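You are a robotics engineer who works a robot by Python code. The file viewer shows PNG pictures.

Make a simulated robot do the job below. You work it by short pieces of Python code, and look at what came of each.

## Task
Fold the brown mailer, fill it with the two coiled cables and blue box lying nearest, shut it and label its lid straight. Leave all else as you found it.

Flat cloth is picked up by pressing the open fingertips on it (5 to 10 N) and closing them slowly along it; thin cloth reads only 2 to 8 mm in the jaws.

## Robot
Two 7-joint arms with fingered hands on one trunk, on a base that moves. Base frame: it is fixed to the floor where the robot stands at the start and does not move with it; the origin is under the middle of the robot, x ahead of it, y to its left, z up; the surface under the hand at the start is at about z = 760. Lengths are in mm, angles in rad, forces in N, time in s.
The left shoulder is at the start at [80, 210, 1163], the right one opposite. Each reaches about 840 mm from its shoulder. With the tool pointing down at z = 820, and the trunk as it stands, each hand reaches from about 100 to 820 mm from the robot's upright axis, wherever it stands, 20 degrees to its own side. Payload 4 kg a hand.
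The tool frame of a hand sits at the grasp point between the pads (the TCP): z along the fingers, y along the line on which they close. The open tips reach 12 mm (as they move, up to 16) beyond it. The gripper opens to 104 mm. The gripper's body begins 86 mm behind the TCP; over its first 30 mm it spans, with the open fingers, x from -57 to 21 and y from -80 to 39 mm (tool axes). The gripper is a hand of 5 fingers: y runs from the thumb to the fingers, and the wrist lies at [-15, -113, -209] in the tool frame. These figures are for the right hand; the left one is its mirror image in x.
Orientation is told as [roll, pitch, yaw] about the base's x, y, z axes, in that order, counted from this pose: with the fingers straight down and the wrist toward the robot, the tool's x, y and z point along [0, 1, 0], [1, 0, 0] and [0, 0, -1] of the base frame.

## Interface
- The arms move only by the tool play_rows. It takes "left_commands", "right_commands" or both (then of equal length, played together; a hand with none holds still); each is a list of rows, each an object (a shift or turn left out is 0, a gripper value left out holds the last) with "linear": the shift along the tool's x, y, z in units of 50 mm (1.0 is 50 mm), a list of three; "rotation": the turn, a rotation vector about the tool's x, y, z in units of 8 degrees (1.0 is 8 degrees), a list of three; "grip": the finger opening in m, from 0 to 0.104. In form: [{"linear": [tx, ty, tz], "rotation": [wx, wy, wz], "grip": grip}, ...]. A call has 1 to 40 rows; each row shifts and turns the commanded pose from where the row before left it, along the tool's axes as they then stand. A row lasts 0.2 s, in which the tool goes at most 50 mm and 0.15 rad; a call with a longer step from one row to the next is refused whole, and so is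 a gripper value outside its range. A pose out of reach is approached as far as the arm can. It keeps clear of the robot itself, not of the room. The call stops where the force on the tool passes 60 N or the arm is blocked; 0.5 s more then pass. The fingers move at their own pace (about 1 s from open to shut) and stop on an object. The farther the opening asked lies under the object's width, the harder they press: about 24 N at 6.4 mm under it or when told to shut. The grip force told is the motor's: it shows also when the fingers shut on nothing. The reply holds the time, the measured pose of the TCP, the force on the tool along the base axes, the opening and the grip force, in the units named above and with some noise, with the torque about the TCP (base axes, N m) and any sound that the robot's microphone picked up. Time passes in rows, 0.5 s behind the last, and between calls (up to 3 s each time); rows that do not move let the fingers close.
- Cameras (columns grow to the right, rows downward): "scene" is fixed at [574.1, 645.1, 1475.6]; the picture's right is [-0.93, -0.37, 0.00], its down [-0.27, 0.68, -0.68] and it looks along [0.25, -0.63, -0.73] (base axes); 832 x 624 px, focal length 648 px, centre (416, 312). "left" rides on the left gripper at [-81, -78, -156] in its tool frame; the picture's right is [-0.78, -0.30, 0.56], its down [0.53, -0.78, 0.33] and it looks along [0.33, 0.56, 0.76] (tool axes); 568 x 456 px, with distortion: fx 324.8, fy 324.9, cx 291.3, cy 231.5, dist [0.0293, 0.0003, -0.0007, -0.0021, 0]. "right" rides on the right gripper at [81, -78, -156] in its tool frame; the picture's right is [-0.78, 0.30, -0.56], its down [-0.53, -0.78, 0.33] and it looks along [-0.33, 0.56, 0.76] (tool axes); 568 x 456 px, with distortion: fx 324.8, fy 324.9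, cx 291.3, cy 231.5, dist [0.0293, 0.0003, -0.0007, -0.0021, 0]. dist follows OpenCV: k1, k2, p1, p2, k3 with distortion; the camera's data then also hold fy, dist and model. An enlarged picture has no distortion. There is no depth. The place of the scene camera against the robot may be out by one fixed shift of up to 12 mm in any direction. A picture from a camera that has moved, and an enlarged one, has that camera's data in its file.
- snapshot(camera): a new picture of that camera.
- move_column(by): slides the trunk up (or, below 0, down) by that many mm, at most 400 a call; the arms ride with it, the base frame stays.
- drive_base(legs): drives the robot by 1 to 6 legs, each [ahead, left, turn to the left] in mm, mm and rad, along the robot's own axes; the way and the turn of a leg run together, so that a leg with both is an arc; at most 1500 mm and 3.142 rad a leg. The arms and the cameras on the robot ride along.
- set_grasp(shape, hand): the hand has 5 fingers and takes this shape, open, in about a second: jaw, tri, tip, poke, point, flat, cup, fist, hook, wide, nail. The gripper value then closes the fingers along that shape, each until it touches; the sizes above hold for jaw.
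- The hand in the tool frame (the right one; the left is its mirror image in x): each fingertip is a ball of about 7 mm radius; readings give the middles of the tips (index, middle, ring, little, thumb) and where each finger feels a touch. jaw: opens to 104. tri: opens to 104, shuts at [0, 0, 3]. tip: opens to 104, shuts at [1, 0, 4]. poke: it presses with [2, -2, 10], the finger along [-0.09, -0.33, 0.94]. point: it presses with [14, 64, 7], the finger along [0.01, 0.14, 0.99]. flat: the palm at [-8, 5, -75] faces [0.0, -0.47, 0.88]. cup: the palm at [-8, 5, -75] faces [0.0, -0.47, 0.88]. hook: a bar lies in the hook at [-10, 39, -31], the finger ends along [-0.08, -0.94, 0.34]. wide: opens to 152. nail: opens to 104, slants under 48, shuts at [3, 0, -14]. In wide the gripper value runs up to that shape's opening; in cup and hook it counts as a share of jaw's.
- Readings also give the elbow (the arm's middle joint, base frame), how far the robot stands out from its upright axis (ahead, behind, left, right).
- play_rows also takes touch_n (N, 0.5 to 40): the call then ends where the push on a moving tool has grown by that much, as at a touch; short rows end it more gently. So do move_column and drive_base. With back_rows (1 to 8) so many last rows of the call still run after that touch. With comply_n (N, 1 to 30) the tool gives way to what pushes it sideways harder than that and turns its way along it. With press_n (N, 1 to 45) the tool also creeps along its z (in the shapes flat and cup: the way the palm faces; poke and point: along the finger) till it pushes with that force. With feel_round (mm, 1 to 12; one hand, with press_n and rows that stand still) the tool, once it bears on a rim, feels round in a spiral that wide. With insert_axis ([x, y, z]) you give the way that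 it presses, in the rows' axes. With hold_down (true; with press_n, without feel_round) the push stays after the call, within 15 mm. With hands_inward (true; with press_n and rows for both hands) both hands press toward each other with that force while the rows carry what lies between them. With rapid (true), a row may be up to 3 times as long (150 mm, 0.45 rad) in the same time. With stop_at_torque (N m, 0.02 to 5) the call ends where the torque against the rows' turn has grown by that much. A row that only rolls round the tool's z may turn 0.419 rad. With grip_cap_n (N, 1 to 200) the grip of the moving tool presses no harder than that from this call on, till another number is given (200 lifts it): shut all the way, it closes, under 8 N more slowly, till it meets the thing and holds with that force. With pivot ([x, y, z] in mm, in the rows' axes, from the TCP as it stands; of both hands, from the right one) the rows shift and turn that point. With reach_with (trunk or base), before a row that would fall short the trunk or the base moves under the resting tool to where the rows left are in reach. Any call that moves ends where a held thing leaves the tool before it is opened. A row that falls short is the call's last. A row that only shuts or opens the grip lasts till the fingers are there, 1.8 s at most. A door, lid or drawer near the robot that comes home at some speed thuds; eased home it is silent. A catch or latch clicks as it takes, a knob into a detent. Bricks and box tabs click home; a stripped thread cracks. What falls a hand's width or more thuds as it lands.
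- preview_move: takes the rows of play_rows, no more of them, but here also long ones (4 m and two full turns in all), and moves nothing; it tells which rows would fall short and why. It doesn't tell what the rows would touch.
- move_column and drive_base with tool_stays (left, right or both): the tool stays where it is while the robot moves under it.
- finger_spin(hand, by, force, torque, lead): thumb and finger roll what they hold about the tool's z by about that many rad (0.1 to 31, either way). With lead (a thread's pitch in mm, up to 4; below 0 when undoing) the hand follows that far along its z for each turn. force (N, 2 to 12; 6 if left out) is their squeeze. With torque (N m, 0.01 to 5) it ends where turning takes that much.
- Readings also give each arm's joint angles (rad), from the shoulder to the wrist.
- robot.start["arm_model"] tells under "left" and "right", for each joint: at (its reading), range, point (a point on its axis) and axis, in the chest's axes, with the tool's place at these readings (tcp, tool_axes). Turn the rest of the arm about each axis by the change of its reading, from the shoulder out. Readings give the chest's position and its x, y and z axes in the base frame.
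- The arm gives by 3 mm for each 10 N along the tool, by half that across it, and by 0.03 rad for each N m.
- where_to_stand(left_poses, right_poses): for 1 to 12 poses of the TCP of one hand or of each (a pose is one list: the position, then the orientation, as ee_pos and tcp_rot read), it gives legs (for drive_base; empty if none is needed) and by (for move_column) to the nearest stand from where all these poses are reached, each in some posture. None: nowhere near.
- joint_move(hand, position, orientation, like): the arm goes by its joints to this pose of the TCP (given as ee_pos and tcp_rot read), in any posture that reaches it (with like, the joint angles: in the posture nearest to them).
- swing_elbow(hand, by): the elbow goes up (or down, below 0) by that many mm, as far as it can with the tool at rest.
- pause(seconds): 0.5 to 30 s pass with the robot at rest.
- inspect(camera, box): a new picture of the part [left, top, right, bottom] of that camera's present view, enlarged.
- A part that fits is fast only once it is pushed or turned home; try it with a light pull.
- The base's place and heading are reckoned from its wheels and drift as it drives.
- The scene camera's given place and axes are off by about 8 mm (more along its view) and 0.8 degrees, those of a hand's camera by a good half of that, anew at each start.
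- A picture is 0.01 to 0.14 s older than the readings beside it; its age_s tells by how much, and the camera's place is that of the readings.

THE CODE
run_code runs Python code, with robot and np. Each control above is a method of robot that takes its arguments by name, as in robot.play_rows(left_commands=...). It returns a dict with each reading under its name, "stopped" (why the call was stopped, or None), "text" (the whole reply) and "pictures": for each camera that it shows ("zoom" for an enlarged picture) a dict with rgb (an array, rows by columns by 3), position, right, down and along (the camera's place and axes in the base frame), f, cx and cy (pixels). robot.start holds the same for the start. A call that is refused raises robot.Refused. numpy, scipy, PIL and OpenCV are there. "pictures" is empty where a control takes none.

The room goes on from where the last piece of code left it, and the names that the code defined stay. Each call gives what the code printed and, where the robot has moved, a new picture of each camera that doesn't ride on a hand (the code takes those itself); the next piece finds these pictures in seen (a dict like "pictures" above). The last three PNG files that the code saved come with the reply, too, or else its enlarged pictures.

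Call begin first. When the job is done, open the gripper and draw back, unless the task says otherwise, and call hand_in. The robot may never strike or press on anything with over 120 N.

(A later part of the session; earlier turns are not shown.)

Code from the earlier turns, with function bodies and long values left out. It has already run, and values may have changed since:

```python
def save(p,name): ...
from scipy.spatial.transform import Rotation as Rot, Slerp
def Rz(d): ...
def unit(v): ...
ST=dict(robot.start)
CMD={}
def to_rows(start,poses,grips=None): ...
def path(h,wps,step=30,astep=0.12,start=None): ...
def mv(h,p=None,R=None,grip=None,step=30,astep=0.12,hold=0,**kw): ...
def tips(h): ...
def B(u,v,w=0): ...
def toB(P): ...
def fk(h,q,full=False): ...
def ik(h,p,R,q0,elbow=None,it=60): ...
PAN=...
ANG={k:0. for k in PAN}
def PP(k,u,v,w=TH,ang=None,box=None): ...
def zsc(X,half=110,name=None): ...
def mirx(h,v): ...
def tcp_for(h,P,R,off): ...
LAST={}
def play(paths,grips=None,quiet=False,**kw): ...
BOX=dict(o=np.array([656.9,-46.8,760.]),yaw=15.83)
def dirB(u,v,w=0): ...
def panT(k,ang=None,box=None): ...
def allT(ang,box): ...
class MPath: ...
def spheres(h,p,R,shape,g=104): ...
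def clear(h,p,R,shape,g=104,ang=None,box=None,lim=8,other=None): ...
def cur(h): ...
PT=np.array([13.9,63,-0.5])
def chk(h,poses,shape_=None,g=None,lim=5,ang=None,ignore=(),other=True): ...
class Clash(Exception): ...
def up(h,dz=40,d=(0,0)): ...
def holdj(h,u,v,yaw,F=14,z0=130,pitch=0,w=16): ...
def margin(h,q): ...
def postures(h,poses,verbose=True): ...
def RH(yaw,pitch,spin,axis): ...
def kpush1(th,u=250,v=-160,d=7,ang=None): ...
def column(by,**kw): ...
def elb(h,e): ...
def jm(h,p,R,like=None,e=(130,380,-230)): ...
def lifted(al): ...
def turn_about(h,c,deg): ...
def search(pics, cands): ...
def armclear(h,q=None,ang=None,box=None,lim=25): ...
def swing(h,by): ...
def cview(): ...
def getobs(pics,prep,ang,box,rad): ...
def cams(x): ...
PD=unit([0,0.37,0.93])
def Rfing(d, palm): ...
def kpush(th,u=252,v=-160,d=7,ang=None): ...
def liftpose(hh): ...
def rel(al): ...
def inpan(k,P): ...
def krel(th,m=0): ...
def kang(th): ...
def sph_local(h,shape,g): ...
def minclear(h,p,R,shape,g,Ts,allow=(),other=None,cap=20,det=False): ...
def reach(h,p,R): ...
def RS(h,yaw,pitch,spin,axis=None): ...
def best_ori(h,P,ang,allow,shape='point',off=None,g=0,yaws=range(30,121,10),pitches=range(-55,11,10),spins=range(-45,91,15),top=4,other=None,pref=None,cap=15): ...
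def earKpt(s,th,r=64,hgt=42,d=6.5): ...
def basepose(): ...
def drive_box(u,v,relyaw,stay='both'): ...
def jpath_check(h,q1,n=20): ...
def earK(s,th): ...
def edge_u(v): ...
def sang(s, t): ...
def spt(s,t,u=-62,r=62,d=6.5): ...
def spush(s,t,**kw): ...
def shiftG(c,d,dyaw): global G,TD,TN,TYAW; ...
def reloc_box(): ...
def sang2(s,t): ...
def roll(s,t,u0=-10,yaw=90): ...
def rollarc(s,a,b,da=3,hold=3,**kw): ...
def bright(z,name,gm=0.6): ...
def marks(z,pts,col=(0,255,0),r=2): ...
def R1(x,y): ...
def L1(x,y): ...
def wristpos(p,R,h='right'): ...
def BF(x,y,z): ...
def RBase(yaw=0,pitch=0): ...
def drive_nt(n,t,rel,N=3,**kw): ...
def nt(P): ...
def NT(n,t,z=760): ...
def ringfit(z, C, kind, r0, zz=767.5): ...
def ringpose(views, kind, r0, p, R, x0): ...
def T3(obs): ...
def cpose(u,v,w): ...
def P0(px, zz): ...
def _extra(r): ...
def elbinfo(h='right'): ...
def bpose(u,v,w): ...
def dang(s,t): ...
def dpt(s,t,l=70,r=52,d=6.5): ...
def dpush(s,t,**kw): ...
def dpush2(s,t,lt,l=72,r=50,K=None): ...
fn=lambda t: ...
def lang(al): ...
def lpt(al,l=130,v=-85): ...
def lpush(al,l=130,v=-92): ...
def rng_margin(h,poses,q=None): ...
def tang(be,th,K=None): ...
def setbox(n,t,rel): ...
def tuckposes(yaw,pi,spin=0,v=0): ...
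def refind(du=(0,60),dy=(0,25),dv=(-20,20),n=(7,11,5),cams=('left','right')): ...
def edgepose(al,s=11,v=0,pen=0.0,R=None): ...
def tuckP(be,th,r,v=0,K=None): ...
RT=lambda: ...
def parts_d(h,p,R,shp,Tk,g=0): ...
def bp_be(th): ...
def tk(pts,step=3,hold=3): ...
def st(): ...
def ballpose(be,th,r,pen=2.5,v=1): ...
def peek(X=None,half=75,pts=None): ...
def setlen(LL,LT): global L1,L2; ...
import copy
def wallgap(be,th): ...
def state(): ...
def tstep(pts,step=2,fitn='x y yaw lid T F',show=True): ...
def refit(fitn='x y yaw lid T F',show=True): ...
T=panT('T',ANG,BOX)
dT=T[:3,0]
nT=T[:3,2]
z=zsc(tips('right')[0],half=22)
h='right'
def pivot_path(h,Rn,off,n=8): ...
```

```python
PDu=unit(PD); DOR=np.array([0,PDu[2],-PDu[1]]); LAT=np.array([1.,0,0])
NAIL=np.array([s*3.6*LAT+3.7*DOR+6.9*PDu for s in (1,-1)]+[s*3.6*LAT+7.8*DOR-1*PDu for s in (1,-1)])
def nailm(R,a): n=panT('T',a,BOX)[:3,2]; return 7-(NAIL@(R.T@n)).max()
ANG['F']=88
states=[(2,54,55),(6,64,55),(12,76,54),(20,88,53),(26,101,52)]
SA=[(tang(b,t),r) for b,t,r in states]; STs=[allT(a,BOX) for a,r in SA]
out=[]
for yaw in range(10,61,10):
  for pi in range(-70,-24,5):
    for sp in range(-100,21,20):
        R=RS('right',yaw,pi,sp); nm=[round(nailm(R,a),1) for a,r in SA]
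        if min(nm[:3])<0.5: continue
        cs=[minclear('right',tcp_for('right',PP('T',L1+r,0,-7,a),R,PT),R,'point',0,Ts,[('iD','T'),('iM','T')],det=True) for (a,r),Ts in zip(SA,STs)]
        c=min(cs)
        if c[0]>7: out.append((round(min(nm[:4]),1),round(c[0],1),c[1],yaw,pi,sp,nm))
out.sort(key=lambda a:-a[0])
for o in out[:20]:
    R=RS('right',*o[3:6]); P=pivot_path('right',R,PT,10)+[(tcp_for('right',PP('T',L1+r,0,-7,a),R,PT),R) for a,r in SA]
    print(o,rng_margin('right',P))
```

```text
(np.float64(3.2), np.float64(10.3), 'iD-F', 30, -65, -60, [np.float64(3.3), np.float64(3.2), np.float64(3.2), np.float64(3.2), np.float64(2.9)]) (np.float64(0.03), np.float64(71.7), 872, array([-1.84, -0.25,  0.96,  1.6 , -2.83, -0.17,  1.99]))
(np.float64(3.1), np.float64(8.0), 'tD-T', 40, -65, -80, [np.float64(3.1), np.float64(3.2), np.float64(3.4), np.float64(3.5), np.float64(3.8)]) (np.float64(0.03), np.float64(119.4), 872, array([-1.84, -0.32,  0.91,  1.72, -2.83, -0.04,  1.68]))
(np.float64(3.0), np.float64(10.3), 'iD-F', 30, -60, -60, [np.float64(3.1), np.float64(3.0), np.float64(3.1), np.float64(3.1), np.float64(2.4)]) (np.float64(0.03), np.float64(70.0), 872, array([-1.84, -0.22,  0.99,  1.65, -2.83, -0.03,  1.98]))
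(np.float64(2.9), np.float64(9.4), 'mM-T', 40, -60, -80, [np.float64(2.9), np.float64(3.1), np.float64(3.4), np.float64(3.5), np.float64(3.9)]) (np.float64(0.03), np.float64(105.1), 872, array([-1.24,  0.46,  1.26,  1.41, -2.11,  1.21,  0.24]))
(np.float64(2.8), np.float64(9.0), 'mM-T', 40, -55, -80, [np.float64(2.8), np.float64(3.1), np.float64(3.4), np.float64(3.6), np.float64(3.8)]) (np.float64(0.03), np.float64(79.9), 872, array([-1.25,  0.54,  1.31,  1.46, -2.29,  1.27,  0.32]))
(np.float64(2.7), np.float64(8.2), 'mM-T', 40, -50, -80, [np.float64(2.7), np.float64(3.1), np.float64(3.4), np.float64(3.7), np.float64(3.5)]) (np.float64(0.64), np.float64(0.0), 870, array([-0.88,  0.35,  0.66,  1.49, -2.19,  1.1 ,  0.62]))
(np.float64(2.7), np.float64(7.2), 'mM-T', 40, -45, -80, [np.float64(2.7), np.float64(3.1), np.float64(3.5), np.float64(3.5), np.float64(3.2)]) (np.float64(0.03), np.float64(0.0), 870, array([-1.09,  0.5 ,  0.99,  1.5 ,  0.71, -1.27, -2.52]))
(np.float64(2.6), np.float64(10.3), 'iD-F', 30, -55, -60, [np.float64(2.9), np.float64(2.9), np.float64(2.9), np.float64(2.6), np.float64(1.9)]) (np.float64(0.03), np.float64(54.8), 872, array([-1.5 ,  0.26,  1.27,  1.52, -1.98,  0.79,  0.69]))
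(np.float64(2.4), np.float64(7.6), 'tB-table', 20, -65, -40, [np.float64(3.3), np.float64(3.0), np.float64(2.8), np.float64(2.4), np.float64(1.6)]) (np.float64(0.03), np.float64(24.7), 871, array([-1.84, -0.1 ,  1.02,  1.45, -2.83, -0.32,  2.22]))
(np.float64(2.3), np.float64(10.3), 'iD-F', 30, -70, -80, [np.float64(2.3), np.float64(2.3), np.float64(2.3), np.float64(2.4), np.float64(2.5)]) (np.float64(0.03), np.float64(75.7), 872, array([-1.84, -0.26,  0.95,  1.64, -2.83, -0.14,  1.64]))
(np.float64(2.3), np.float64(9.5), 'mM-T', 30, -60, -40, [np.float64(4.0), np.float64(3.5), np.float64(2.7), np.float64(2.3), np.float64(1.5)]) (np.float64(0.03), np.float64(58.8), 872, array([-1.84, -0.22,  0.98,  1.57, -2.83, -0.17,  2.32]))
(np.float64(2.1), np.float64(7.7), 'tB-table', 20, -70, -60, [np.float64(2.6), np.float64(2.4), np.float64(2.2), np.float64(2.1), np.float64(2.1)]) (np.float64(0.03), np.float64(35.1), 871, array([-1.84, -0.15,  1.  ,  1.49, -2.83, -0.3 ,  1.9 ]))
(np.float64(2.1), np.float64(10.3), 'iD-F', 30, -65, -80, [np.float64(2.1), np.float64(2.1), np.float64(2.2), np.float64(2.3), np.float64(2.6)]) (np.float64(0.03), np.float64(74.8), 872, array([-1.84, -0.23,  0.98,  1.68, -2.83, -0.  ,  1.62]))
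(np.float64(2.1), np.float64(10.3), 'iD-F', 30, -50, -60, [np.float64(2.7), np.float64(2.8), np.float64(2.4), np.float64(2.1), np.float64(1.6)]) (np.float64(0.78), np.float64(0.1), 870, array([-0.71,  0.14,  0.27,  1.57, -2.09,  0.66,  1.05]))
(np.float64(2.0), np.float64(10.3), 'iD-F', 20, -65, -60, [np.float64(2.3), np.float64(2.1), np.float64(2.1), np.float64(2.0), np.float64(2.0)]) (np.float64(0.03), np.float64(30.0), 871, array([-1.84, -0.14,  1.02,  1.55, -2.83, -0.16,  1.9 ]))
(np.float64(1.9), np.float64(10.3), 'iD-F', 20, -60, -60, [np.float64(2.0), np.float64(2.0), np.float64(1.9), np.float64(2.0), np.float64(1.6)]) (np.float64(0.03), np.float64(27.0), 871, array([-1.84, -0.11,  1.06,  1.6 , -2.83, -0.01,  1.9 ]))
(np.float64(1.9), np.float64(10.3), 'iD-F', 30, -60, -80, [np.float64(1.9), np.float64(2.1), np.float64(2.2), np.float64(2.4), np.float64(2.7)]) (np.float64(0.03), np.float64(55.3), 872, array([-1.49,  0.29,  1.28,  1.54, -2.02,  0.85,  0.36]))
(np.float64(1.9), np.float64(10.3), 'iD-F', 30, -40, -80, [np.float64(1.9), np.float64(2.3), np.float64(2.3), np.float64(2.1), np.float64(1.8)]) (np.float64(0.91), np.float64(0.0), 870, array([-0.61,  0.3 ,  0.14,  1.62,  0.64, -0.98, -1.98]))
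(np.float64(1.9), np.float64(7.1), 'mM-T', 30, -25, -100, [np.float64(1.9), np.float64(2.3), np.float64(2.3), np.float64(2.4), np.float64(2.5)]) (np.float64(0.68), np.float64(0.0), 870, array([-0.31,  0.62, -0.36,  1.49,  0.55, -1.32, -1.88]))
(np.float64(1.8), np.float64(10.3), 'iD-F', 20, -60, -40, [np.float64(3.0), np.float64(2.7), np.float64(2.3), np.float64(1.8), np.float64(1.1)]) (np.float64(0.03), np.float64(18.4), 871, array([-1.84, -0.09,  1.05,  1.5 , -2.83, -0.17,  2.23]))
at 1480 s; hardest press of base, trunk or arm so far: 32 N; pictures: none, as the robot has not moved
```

```python
h='right'; print(ST['right_joint angles']); elbinfo(h)
for ori in [(30,-38,-80),(30,-30,-90),(32,-45,-70)]:
    Rn=RS(h,*ori); P=pivot_path(h,Rn,PT,16); q=np.array(ST['right_joint angles']); print(ori,[round(nailm(Rn,a),1) for a,r in SA],chk(h,P,lim=12,ignore=('iD-T',)))
    for i,(p,R) in enumerate(P):
        q,e=ik(h,p,R,q,it=15)
        if i%3==0: print('   ',q.round(2),round(e,1),nt(fk(h,q,True)[2][3]).round())
    print(robot.preview_move(right_commands=to_rows(CMD[h],P))['text'][:100])
```

```text
[-0.321, -0.031, -0.717, 1.562, -1.049, -0.66, 1.372]
  right q [-0.321, -0.031, -0.717, 1.562, -1.049, -0.66, 1.372] elbow [-425. -373.] 869 chest 1170 reach 399
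(30, -38, -80) [np.float64(1.9), np.float64(2.3), np.float64(2.1), np.float64(2.0), np.float64(1.7)] {'iM-T': (10, 13)}
    [-0.3  -0.05 -0.68  1.57 -1.02 -0.56  1.22] 0.0 [-431. -371.]
    [-0.31 -0.09 -0.52  1.59 -0.78 -0.32  0.63] 0.0 [-444. -369.]
    [-0.56 -0.08 -0.17  1.61  0.03 -0.25 -0.47] 0.0 [-440. -373.]
    [-0.61 -0.03 -0.01  1.62  0.61 -0.41 -1.35] 0.0 [-426. -368.]
    [-0.57  0.05  0.02  1.62  0.72 -0.64 -1.76] 0.0 [-404. -361.]
    [-0.53  0.14  0.01  1.61  0.68 -0.85 -2.02] 0.0 [-376. -354.]
every row is in reach
right fingertips at the last pose, as now bent (base frame): [[372.0, -53.0, 8
(30, -30, -90) [np.float64(1.9), np.float64(2.2), np.float64(2.1), np.float64(2.0), np.float64(2.0)] {'iM-T': (11, 7)}
    [-0.3  -0.06 -0.67  1.57 -0.99 -0.55  1.18] 0.0 [-432. -371.]
    [-0.34 -0.09 -0.46  1.61 -0.51 -0.33  0.33] 0.0 [-442. -369.]
    [-0.45 -0.05 -0.23  1.64  0.27 -0.39 -0.77] 0.0 [-431. -368.]
    [-0.41  0.04 -0.18  1.64  0.55 -0.62 -1.36] 0.0 [-406. -364.]
    [-0.37  0.16 -0.2   1.63  0.57 -0.86 -1.68] 0.0 [-371. -362.]
    [-0.35  0.29 -0.25  1.6   0.53 -1.06 -1.92] 0.0 [-331. -362.]
every row is in reach
right fingertips at the last pose, as now bent (base frame): [[372.0, -54.0, 8
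(32, -45, -70) [np.float64(2.4), np.float64(2.7), np.float64(2.5), np.float64(2.3), np.float64(1.9)] {'iM-T': (9, 14)}
    [-0.3  -0.05 -0.68  1.56 -1.05 -0.57  1.26] 0.0 [-431. -372.]
    [-0.28 -0.1  -0.56  1.56 -1.01 -0.3   0.89] 0.0 [-446. -368.]
    [-0.66 -0.09 -0.09  1.56 -0.35 -0.13 -0.01] 0.0 [-443. -378.]
    [-1.48 -0.1   0.77  1.56  0.8  -0.19 -1.37] 0.0 [-429. -394.]
    [-1.49 -0.02  0.94  1.56  1.07 -0.46 -1.99] 0.0 [-420. -369.]
    [-1.36  0.11  0.98  1.55  0.98 -0.76 -2.3 ] 0.0 [-402. -332.]
every row is in reach
right fingertips at the last pose, as now bent (base frame): [[373.0, -53.0, 8
at 1480 s; hardest press of base, trunk or arm so far: 32 N; pictures: scene
```

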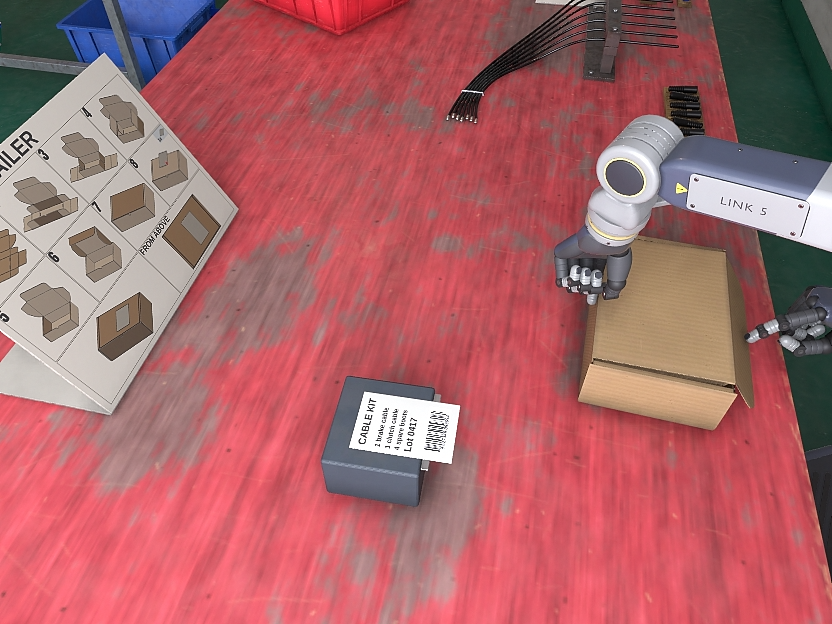

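```python
h='right'; Rn=RS(h,30,-31,-88)
P=pivot_path(h,Rn,PT,36)
print(chk(h,P,lim=14,ignore=('iD-T',)))
play({h:P+[P[-1]]*4},quiet=True); st(); elbinfo(h); print(LAST['right_touch'])
RK=Rn
refit()
```

```text
{'iM-T': (11, 17)}
L box [82.4 63.  96.3] Fbox [2.5 0.2 0.4] g 0.0 0.1 err [-0.2 -1.6  1. ] touch i elb z 1144.0
R box [-100.5  -56.9   66.9] Fbox [-2.7 -0.   0.9] g 96.1 0.0 err [1.2 0.1 0.1] touch i elb z 876.5
  tips R [-119.8   -0.9   43.8] L [90.3  5.9 66.7]
  right q [-0.374, 0.265, -0.215, 1.614, 0.545, -1.04, -1.918] elbow [-343. -359.] 876 chest 1170 reach 390
[[15.0, 64.4, 4.2], None, None, None, None]
fit {'x': 491.2, 'y': -38.2, 'yaw': 6.5, 'lid': 89.2, 'T': 52.6, 'F': 87.5} n 441 med 0.55
be 1.3 th 52.6 F 87.5 K 89.5 r 55.5 gap 3.3 v -3.0 fn 2.7 ft 1.0 wallgap [-4.4  8. ] tipout [-128.2   28. ] wall_in [-85.3  79.6]
at 1488 s; hardest press of base, trunk or arm so far: 32 N; pictures: scene, a.png, b.png
```

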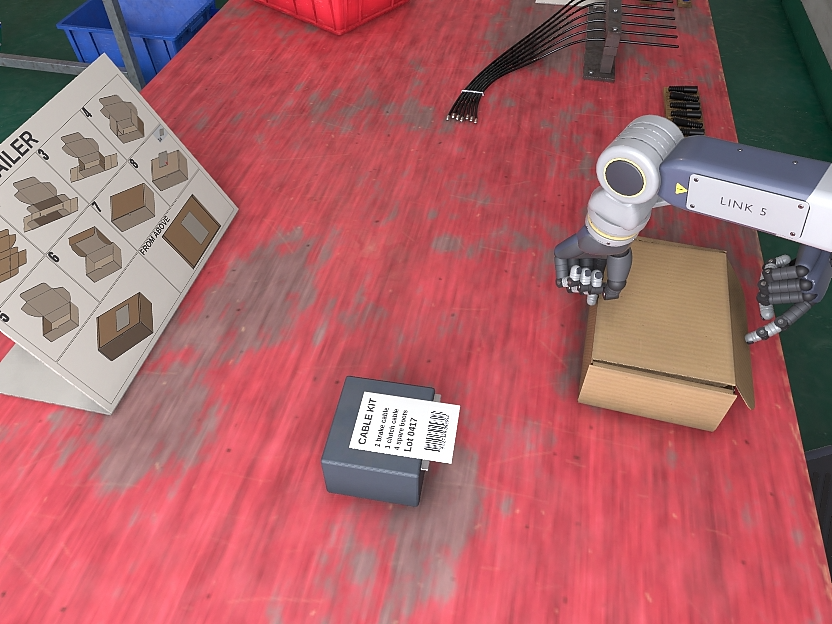

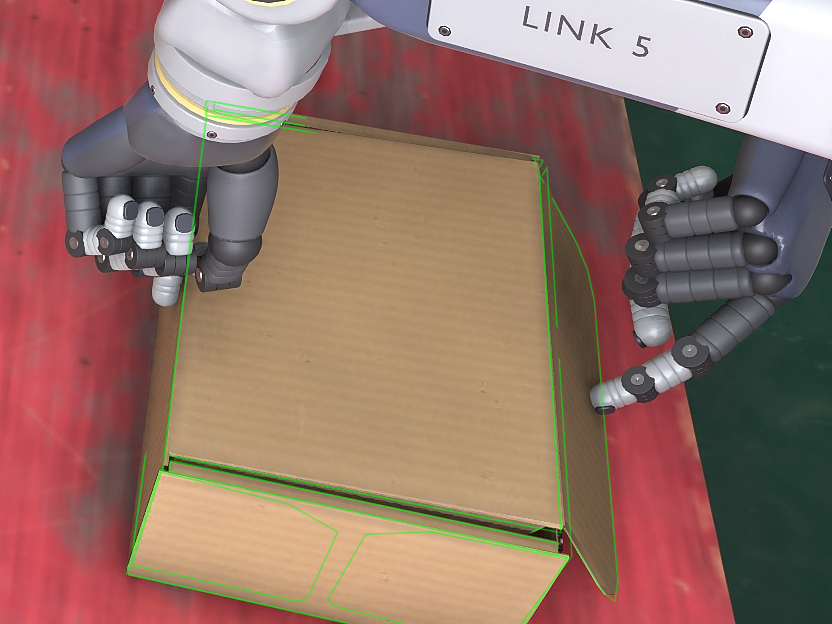

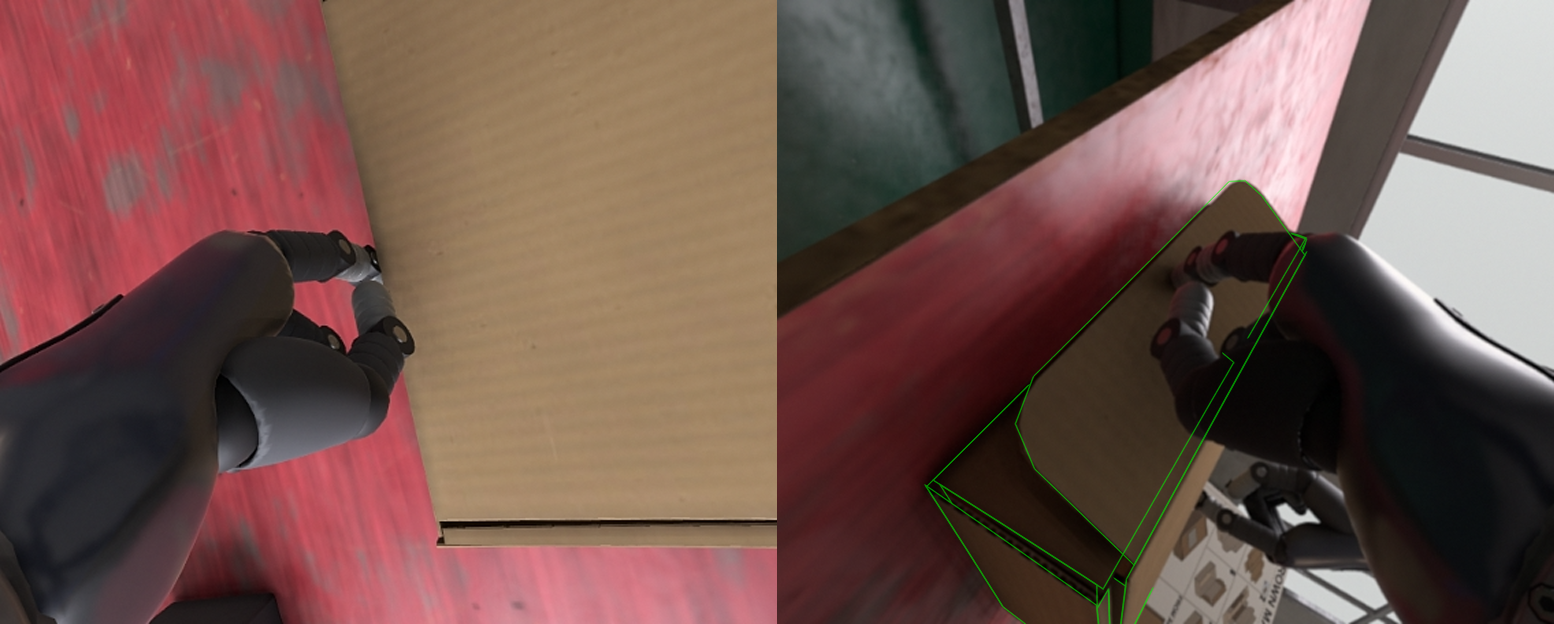

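```python
tstep([(3,59),(5,64),(8,69)],step=1.5); print(LAST['right_touch'])
```

```text
be 1.3 th 52.6 F 87.5 K 89.5 r 55.5 gap 3.3 v -3.0 fn 2.7 ft 1.0 wallgap [-4.4  8. ] tipout [-128.2   28. ] wall_in [-85.3  79.6]
L box [82.5 61.1 96.2] Fbox [ 3.  -0.   0.3] g 0.0 0.2 err [ 0.1 -1.9  0.9] touch i elb z 1144.0
R box [-91.6 -58.6  80.3] Fbox [-3.  -0.4  0.2] g 96.1 0.1 err [ 0.4  0.4 -0.8] touch i elb z 878.8
  tips R [-111.3   -2.3   57. ] L [90.6  4.  66.8]
fit {'x': 491.4, 'y': -37.6, 'yaw': 6.4, 'lid': 88.9, 'T': 51.3, 'F': 88.5} n 509 med 0.52
be 1.6 th 51.3 F 88.5 K 89.5 r 40.8 gap 3.5 v -3.0 fn 2.4 ft 1.8 wallgap [-2.7  7.8] tipout [-129.7   30.2] wall_in [-83.9  79.6]
[[15.9, 64.6, 4.7], None, None, None, None]
at 1492 s; hardest press of base, trunk or arm so far: 32 N; pictures: scene, a.png, b.png
```

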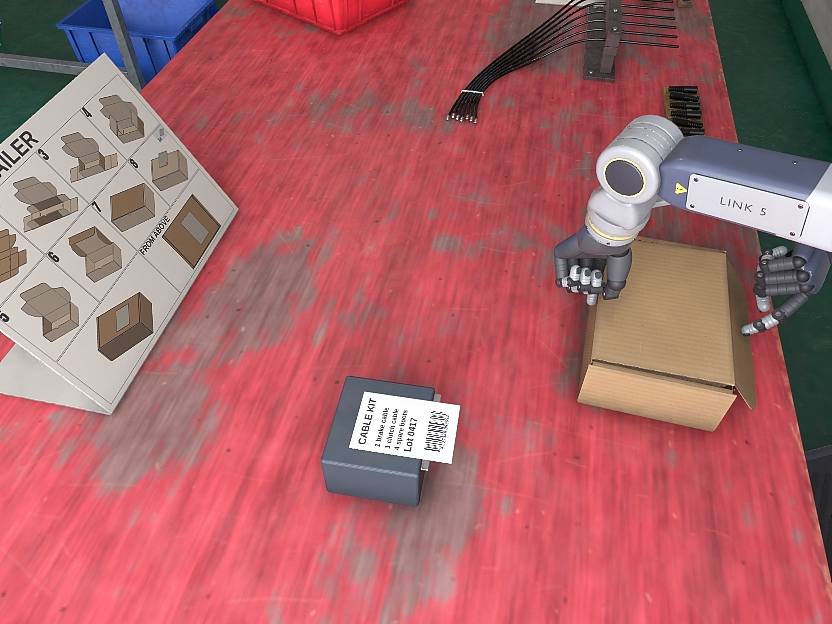

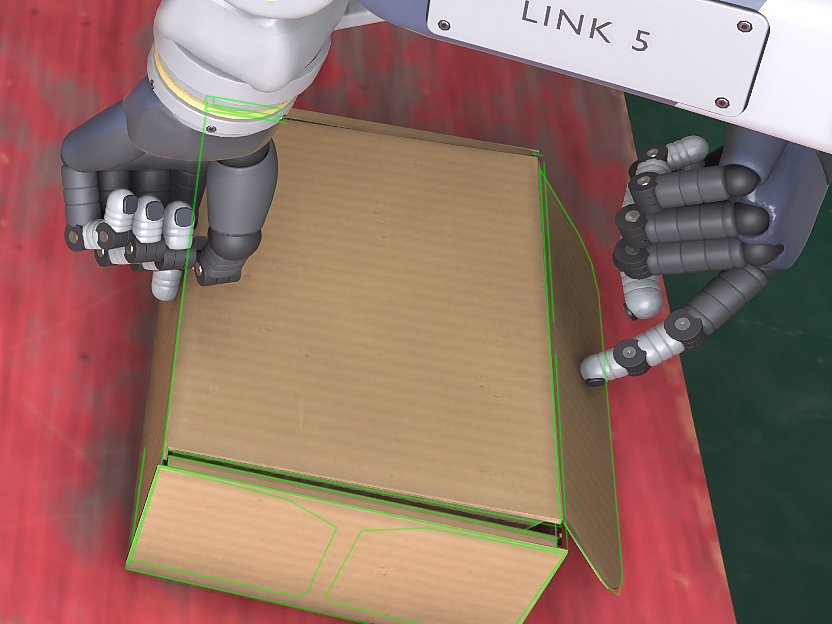

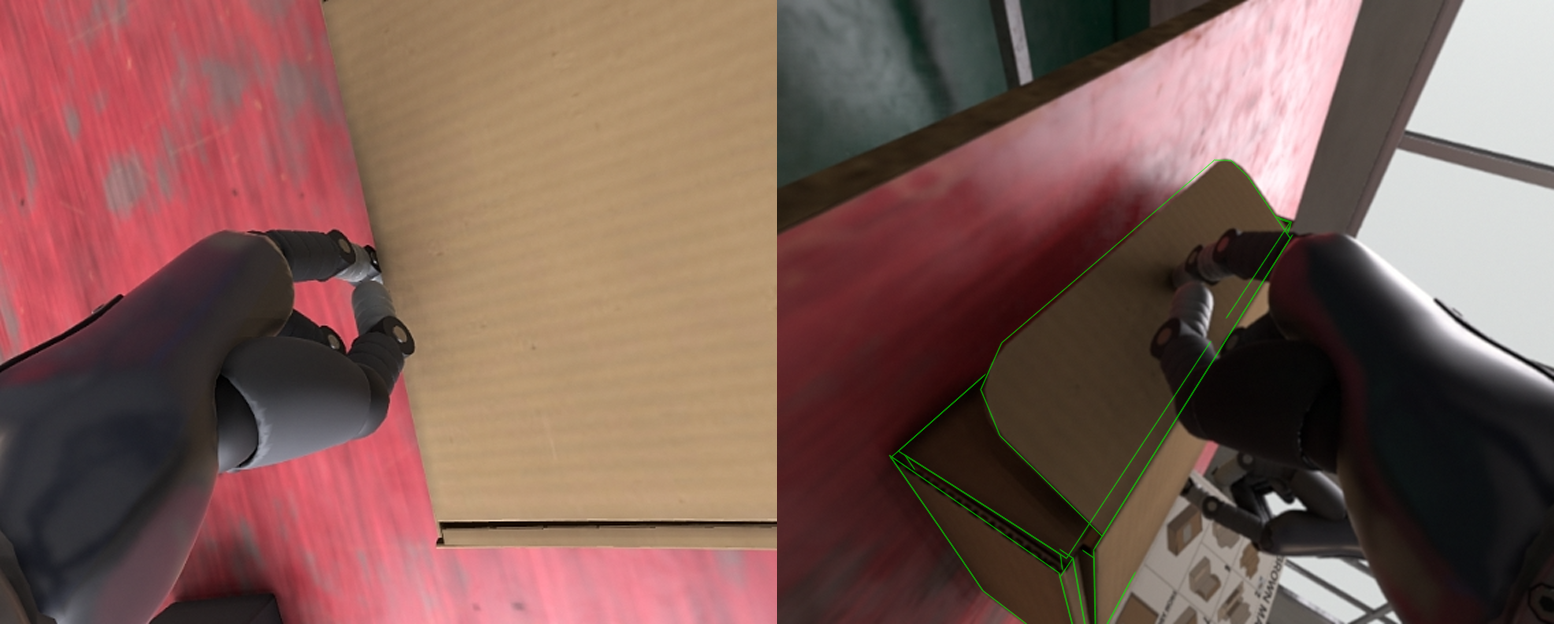

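```python
T=panT('T',ANG,BOX); dT=T[:3,0]; nT=T[:3,2]; p,R=CMD['right']
P=path('right',[(p-nT*3,R),(p-nT*3+dT*22,R),(p+dT*22,R)],step=3); play({'right':P+[P[-1]]*3},quiet=True); refit(show=False)
def bstep(du,dw,step=1.5,show=False,db=0,dt=0):
    p,R=CMD['right']; P=path('right',[(p+dirB(du,0,dw),R)],step=step); play({'right':P+[P[-1]]*4},quiet=True)
    print('   F',(np.array(LAST['right_mean force'])@Rz(BOX['yaw'])).round(1),'L',(np.array(LAST.get('left_mean force',ST['left_force']))@Rz(BOX['yaw'])).round(1),'tip',toB(tips('right')[0]).round(1))
    be=180-ANG['K']-ANG['lid']; ANG.update(tang(be+db,ANG['T']+dt)); return refit(show=show)
bstep(8,-2,db=1,dt=8)
bstep(8,0,db=1.5,dt=9,show=True)
```

```text
fit {'x': 490.9, 'y': -38.6, 'yaw': 6.5, 'lid': 89.2, 'T': 50.3, 'F': 89.9} n 511 med 0.57
be 1.3 th 50.3 F 89.9 K 89.5 r 60.7 gap 4.7 v -1.2 fn 3.0 ft -0.3 wallgap [-1.8  5.7] tipout [-130.3   29.7] wall_in [-82.   79.6]
   F [-4.5 -0.5  2.6] L [ 3.5 -0.1 -0.2] tip [-120.    -0.7   39.1]
fit {'x': 491.8, 'y': -37.7, 'yaw': 6.3, 'lid': 88.9, 'T': 55.5, 'F': 89.5} n 462 med 0.54
be 1.6 th 55.5 F 89.5 K 89.5 r 60.3 gap 3.5 v -1.9 fn 5.2 ft 0.5 wallgap [-2.1  6.9] tipout [-125.6   26.8] wall_in [-82.5  79.6]
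   F [-7.3 -0.4  1.6] L [ 5.7  0.1 -0.2] tip [-115.2   -0.6   40.2]
fit {'x': 494.6, 'y': -37.0, 'yaw': 6.1, 'lid': 88.5, 'T': 58.9, 'F': 89.2} n 477 med 0.51
be 2.0 th 58.9 F 89.2 K 89.5 r 58.4 gap 4.2 v -1.3 fn 7.0 ft 2.6 wallgap [-2.3  8.1] tipout [-122.4   25.7] wall_in [-83.   79.6]
at 1500 s; hardest press of base, trunk or arm so far: 32 N; pictures: scene, a.png, b.png
```

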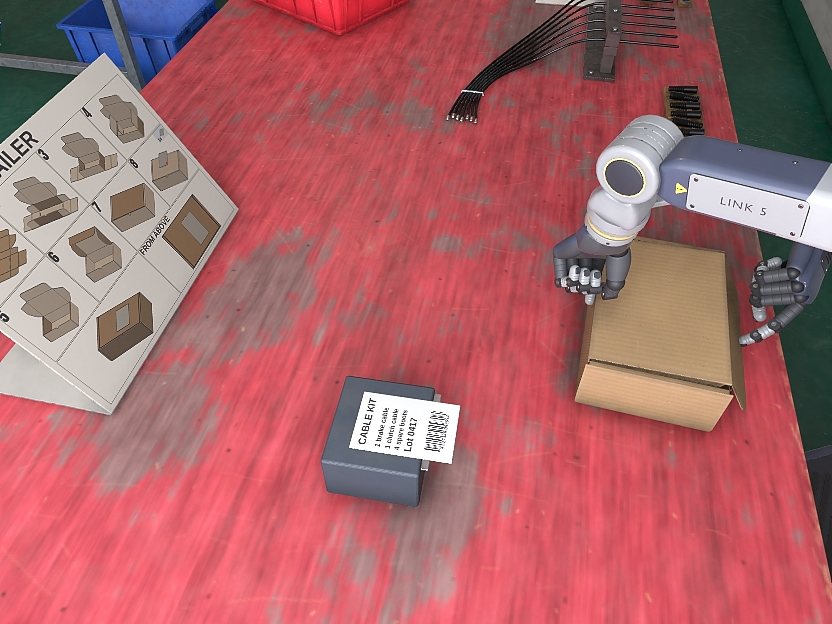

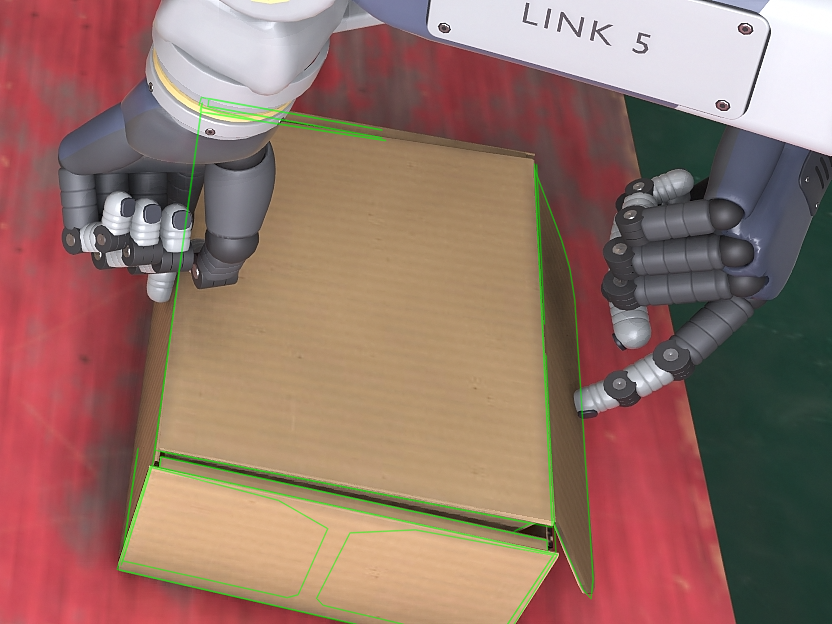

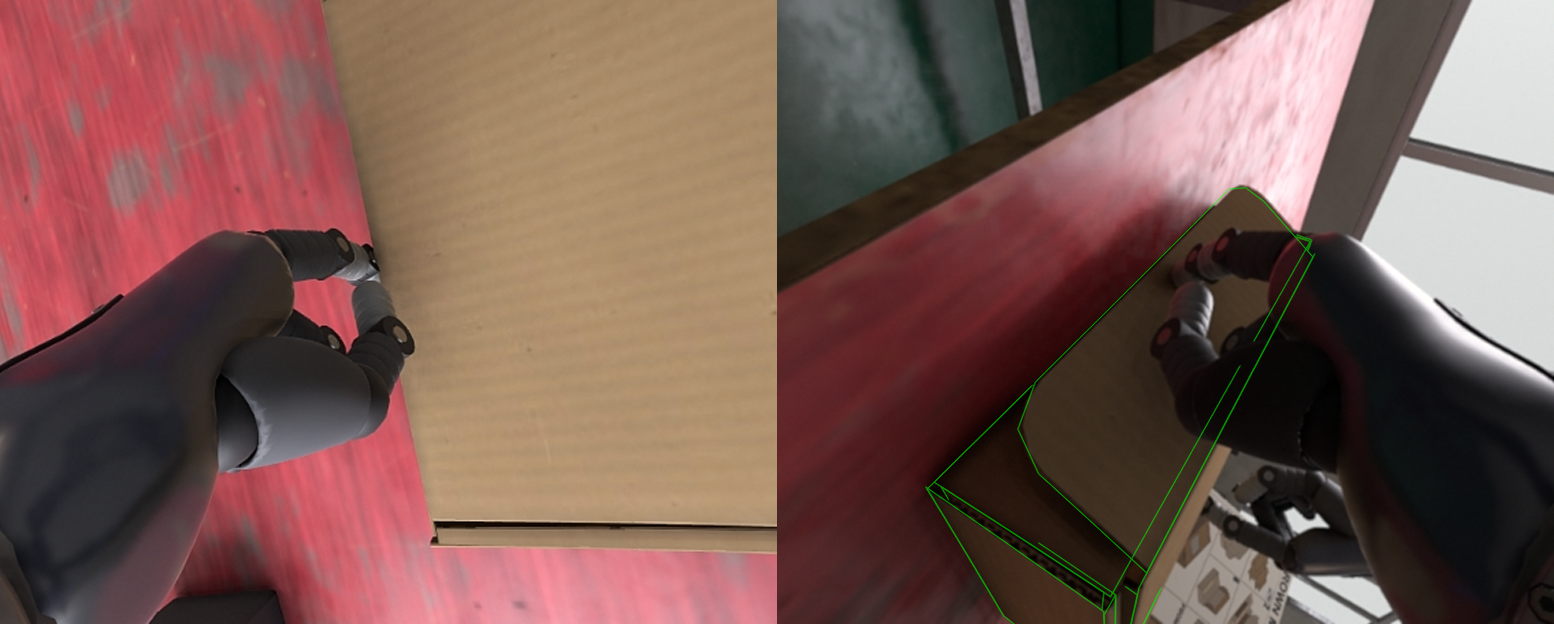

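```python
bstep(7,3,db=1,dt=7)
bstep(7,4,db=1.5,dt=7,show=True)
```

```text
F [-8.7 -0.   0.1] L [8.3 0.4 0. ] tip [-111.3   -3.    41.6]
fit {'x': 498.2, 'y': -37.2, 'yaw': 7.0, 'lid': 85.3, 'T': 67.2, 'F': 86.7} n 436 med 0.56
be 5.2 th 67.2 F 86.7 K 89.5 r 63.2 gap 3.5 v -0.8 fn 7.8 ft 4.0 wallgap [-2.1 18. ] tipout [-116.3   31.3] wall_in [-86.4  79.6]
   F [-11.4  -0.7   0. ] L [10.6 -0.1 -0. ] tip [-110.1    2.4   44.2]
fit {'x': 500.5, 'y': -37.4, 'yaw': 6.7, 'lid': 84.6, 'T': 69.7, 'F': 86.5} n 434 med 0.56
be 5.9 th 69.7 F 86.5 K 89.5 r 61.6 gap 3.7 v 2.4 fn 10.2 ft 5.0 wallgap [-2.1 20.1] tipout [-114.1   32.4] wall_in [-86.6  79.6]
at 1504 s; hardest press of base, trunk or arm so far: 32 N; pictures: scene, a.png, b.png
```

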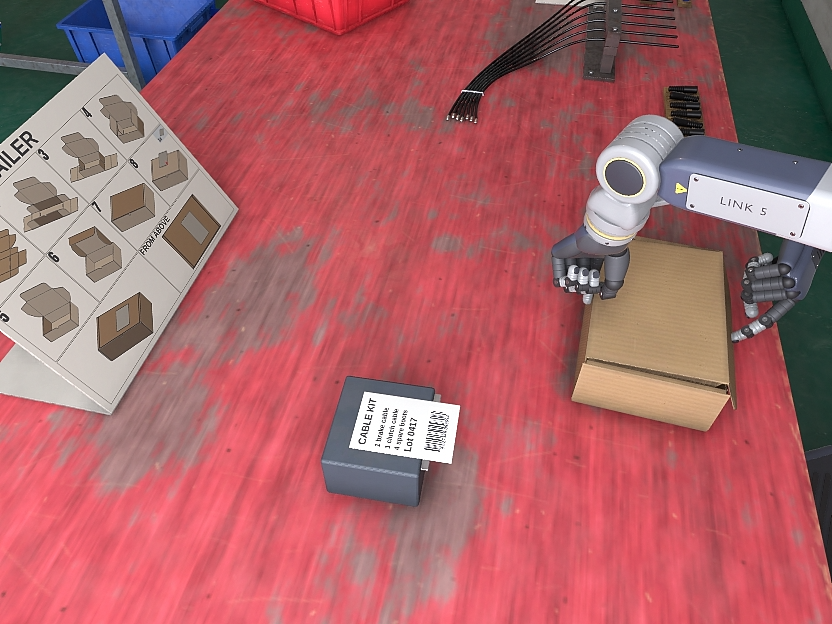

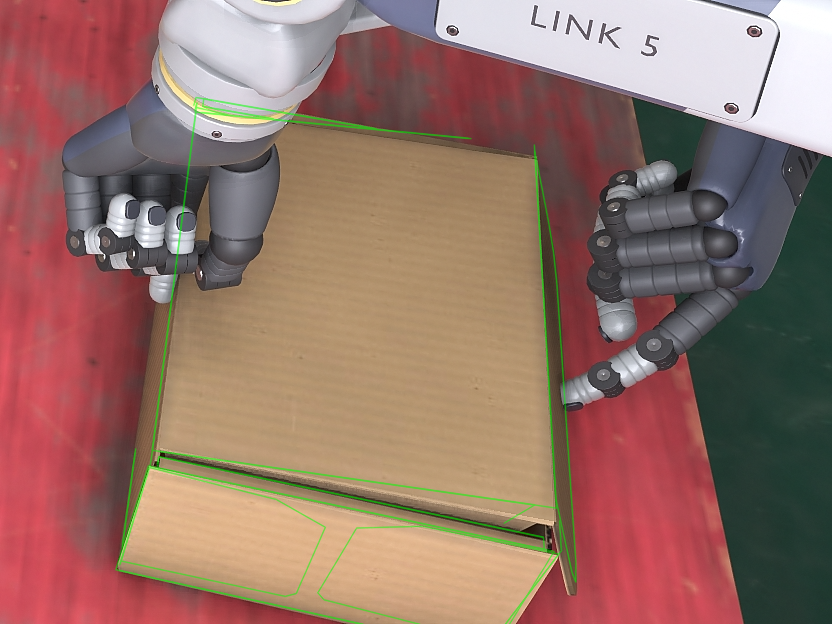

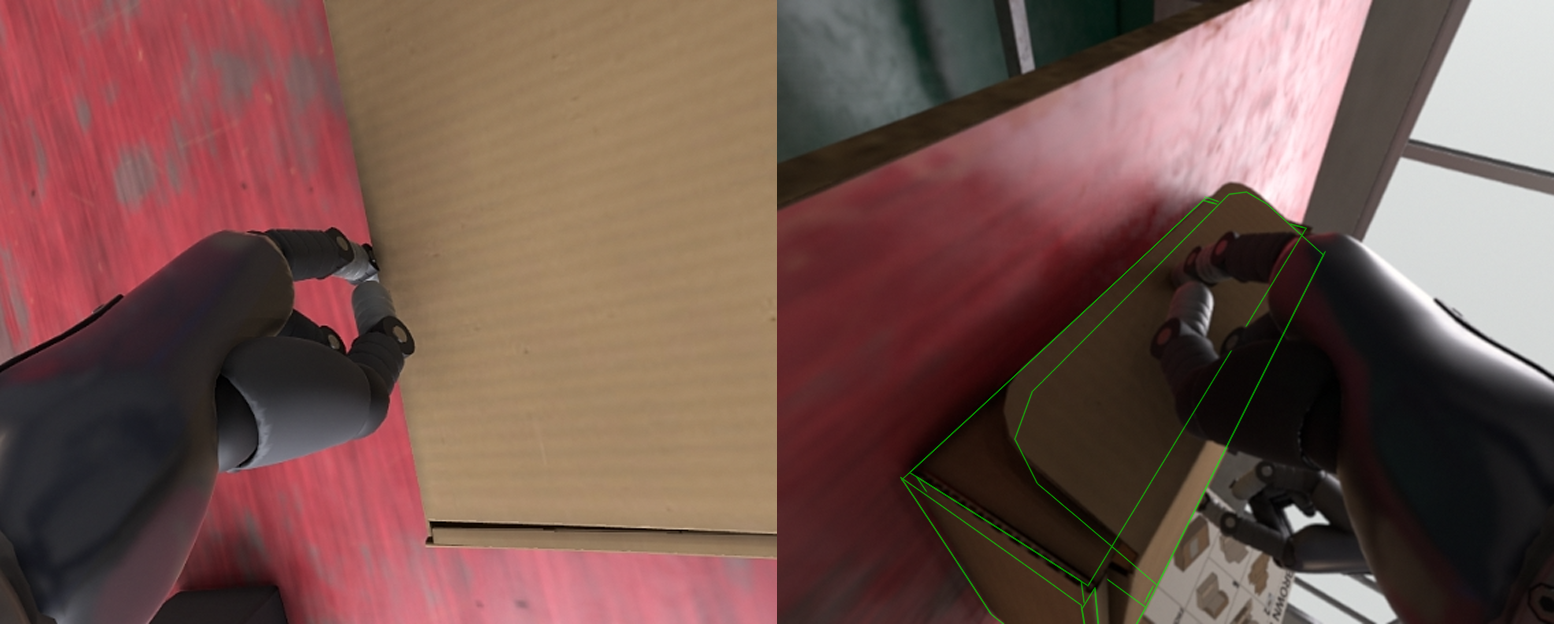

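```python
import io,contextlib,re
def mfit(pics,names,starts,rads=(5,3,2)):
    best=None; A0=dict(ANG); B0=copy.deepcopy(BOX)
    for s in starts:
        ANG.clear(); ANG.update(A0); ANG.update(s); BOX.update(copy.deepcopy(B0)); f=io.StringIO()
        with contextlib.redirect_stdout(f): fit(pics,names,apply=True,verbose=True,rads=rads)
        m=re.search(r'n (\d+) med ([\d.]+)',f.getvalue()); sc=int(m.group(1))/(float(m.group(2))+0.6)
        if best is None or sc>best[0]: best=(sc,dict(ANG),copy.deepcopy(BOX),f.getvalue())
    ANG.update(best[1]); BOX.update(best[2]); return best[3]
def refit(fitn='x y yaw lid T',show=True,dbs=(-4,-2,0,2,4),dts=(-5,2)):
    pics=look(save_=False,c=B(-30,0,80),half=150); be=180-ANG['K']-ANG['lid']; th=ANG['T']
    print(mfit([pics[0],pics[2]],fitn,[tang(max(be+db,0),th+db+dt) for db in dbs for dt in dts]).strip())
    if show: look(c=B(-30,0,80),half=150)
    return state()
ANG['F']=89.5; ANG.update(tang(3.5,66)); refit(show=False)
bstep(1,8,db=2,dt=3,show=True)
```

```text
fit {'x': 498.0, 'y': -37.0, 'yaw': 6.0, 'lid': 87.7, 'T': 66.4} n 475 med 0.61
be 2.8 th 66.4 F 89.5 K 89.5 r 52.3 gap 4.6 v 0.4 fn 10.2 ft 5.0 wallgap [-1.9  9.9] tipout [-115.    23.7] wall_in [-82.6  79.6]
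   F [-10.5  -0.2   0.7] L [10.5  0.4 -0.3] tip [-106.9   -2.2   51.3]
fit {'x': 496.5, 'y': -36.3, 'yaw': 6.5, 'lid': 87.7, 'T': 66.6} n 519 med 0.51
be 2.8 th 66.6 F 89.5 K 89.5 r 43.7 gap 4.0 v -2.2 fn 9.8 ft 4.0 wallgap [-2.   9.7] tipout [-114.8   23.3] wall_in [-82.6  79.6]
at 1506 s; hardest press of base, trunk or arm so far: 32 N; pictures: scene, a.png, b.png
```

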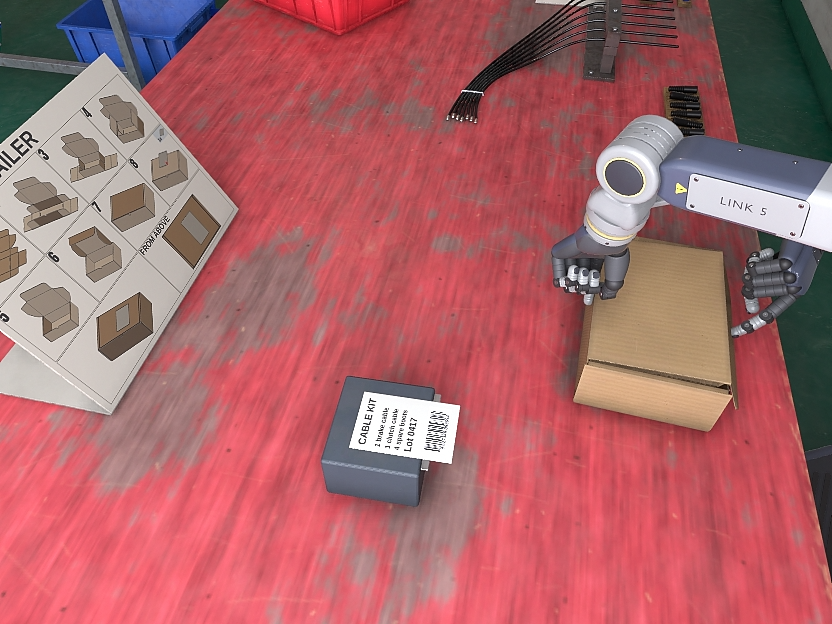

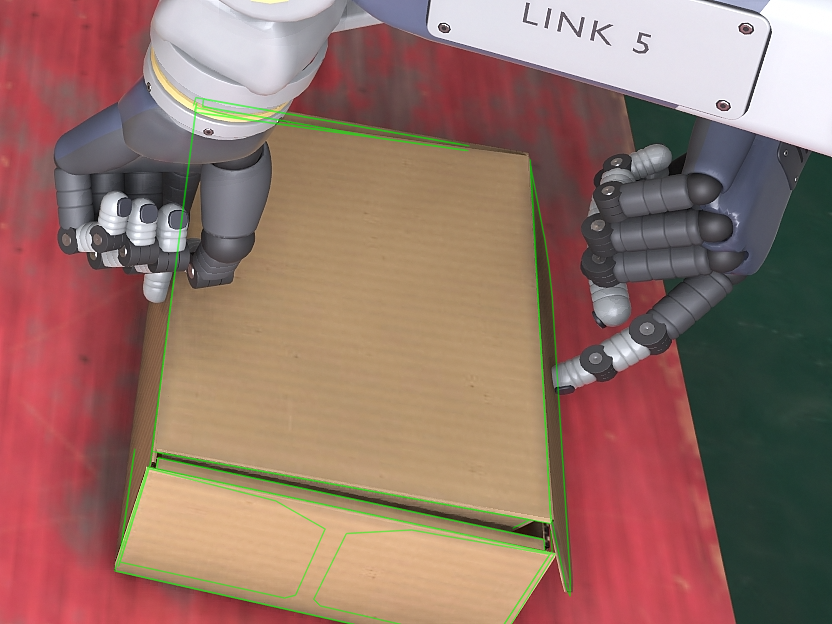

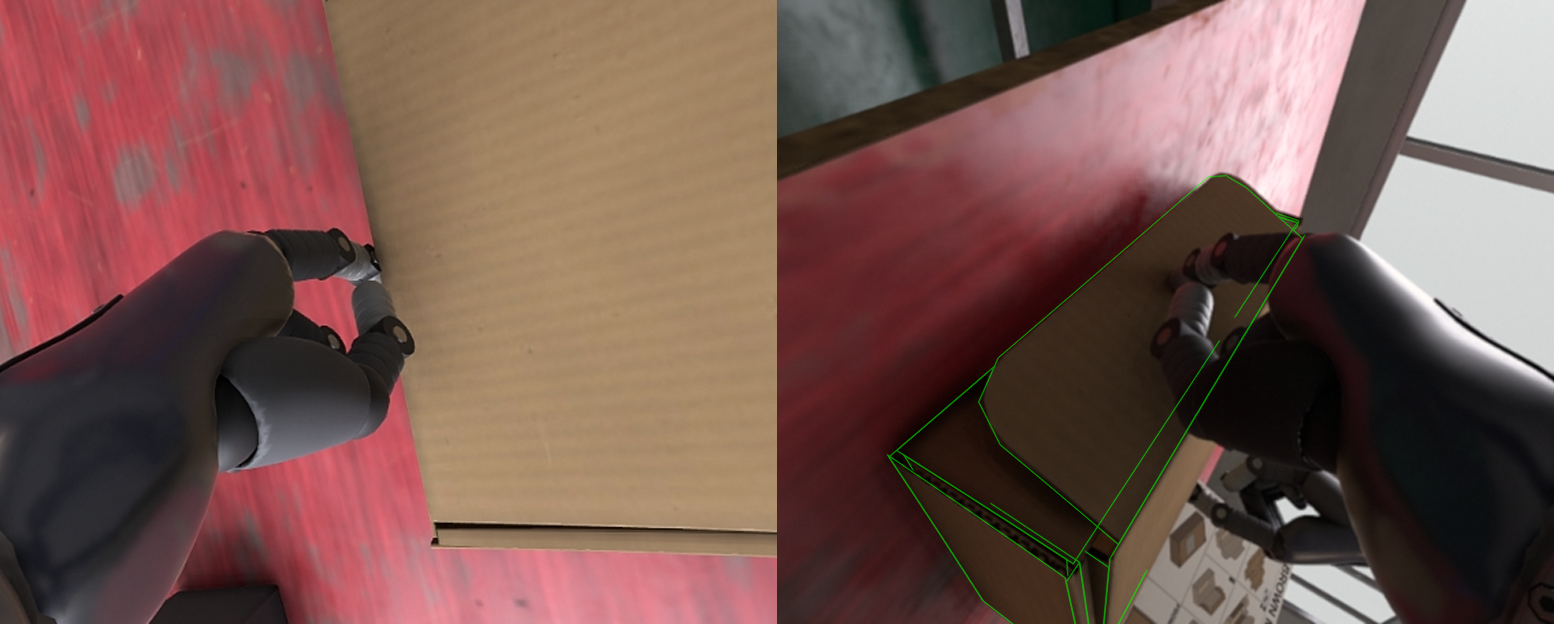

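```python
h='right'
# ease off first, then slide to near the edge
p,R=CMD[h]; P=path(h,[(p+dirB(-20,0,4),R)],step=2); play({h:P+[P[-1]]*3},quiet=True); st()
ANG.update(tang(2,56)); BOX['o']=BOX['o']+dirB(-5,0,0); refit(show=False,dbs=(-1,1,3),dts=(-6,0,5))
def larm_d(p,R,shp='point'):
    pt=fk('left',ST['left_joint angles'],True)[2]; N,P,r=spheres('right',p,R,shp,0); out=[]
    for a,b,rr in [(pt[3],pt[5],52),(pt[1],pt[3],58)]:
        S=np.linspace(a,b,15); D=np.linalg.norm(P[:,None]-S[None],axis=-1)-r[:,None]-rr; out.append((int(D.min()),str(N[D.min(1).argmin()])))
    return out
for ori in [(10,15,0),(20,15,0),(25,18,0),(0,15,0)]:
    Rn=RS(h,*ori); P=pivot_path(h,Rn,PT,16); Pe=[(tcp_for(h,B(u,0,w),Rn,PT),Rn) for u,w in [(-142,25),(-125,60),(-92,85)]]
    a=tang(26,101)
    print(ori,chk(h,P,lim=12,ignore=('iD-T',)),rng_margin(h,P+Pe),larm_d(*Pe[-1]),clear(h,*Pe[-1],'point',0,a,lim=12))
    print(robot.preview_move(right_commands=to_rows(CMD[h],P+Pe))['text'][:60])
```

```text
L box [77.6 59.6 94.9] Fbox [1.7 0.9 0.3] g 0.0 0.0 err [ 0.6 -2.  -0.4] touch i elb z 1145.8
R box [-99.5 -57.9  81.9] Fbox [-1.1 -0.8  0.4] g 95.9 0.2 err [1.  2.4 0.6] touch i elb z 880.7
  tips R [-119.2   -2.6   59. ] L [85.2  2.7 65. ]
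fit {'x': 489.7, 'y': -37.9, 'yaw': 7.1, 'lid': 88.5, 'T': 53.5} n 491 med 0.5
be 2.0 th 53.5 F 89.5 K 89.5 r 40.5 gap 5.8 v -0.6 fn 1.1 ft 0.4 wallgap [-1.2  7.9] tipout [-128.    29.9] wall_in [-82.6  79.6]
(10, 15, 0) {'iM-T': (12, 15)} (np.float64(0.28), np.float64(0.0), 876, array([-0.8 ,  0.69,  0.  ,  1.41, -0.14, -1.73,  0.31])) [(101, 'cam'), (95, 'cam')] {'iD-T': 0, 'iD-F': 5, 'iM-T': 7}
every row is in reach
right fingertips at the last pose, as 
(20, 15, 0) {'iM-T': (11, 15)} (np.float64(0.3), np.float64(0.0), 877, array([-0.75,  0.69, -0.  ,  1.41, -0.05, -1.71,  0.12])) [(119, 'cam'), (110, 'cam')] {'iD-T': 0, 'iD-F': 5, 'iM-T': 7}
every row is in reach
right fingertips at the last pose, as 
(25, 18, 0) {'iM-T': (11, 14)} (np.float64(0.26), np.float64(0.0), 878, array([-0.73,  0.74,  0.  ,  1.34, -0.01, -1.75,  0.02])) [(118, 'cam'), (114, 'cam')] {'iD-T': 0, 'iD-F': 5, 'lP-T': 5, 'lP-lid': 6, 'iM-T': 6, 'palm-T': 6, 'rP-T': 8, 'lM-T': 8, 'rP-lid': 9}
every row is in reach
right fingertips at the last pose, as 
(0, 15, 0) {'iM-T': (12, 15)} (np.float64(0.26), np.float64(0.0), 875, array([-0.85,  0.7 ,  0.01,  1.38, -0.22, -1.75,  0.5 ])) [(83, 'cam'), (82, 'cam')] {'iD-T': 0, 'iD-F': 5, 'iM-T': 7}
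every row is in reach
right fingertips at the last pose, as
at 1510 s; hardest press of base, trunk or arm so far: 32 N; pictures: scene, 1813_zoom.png
```

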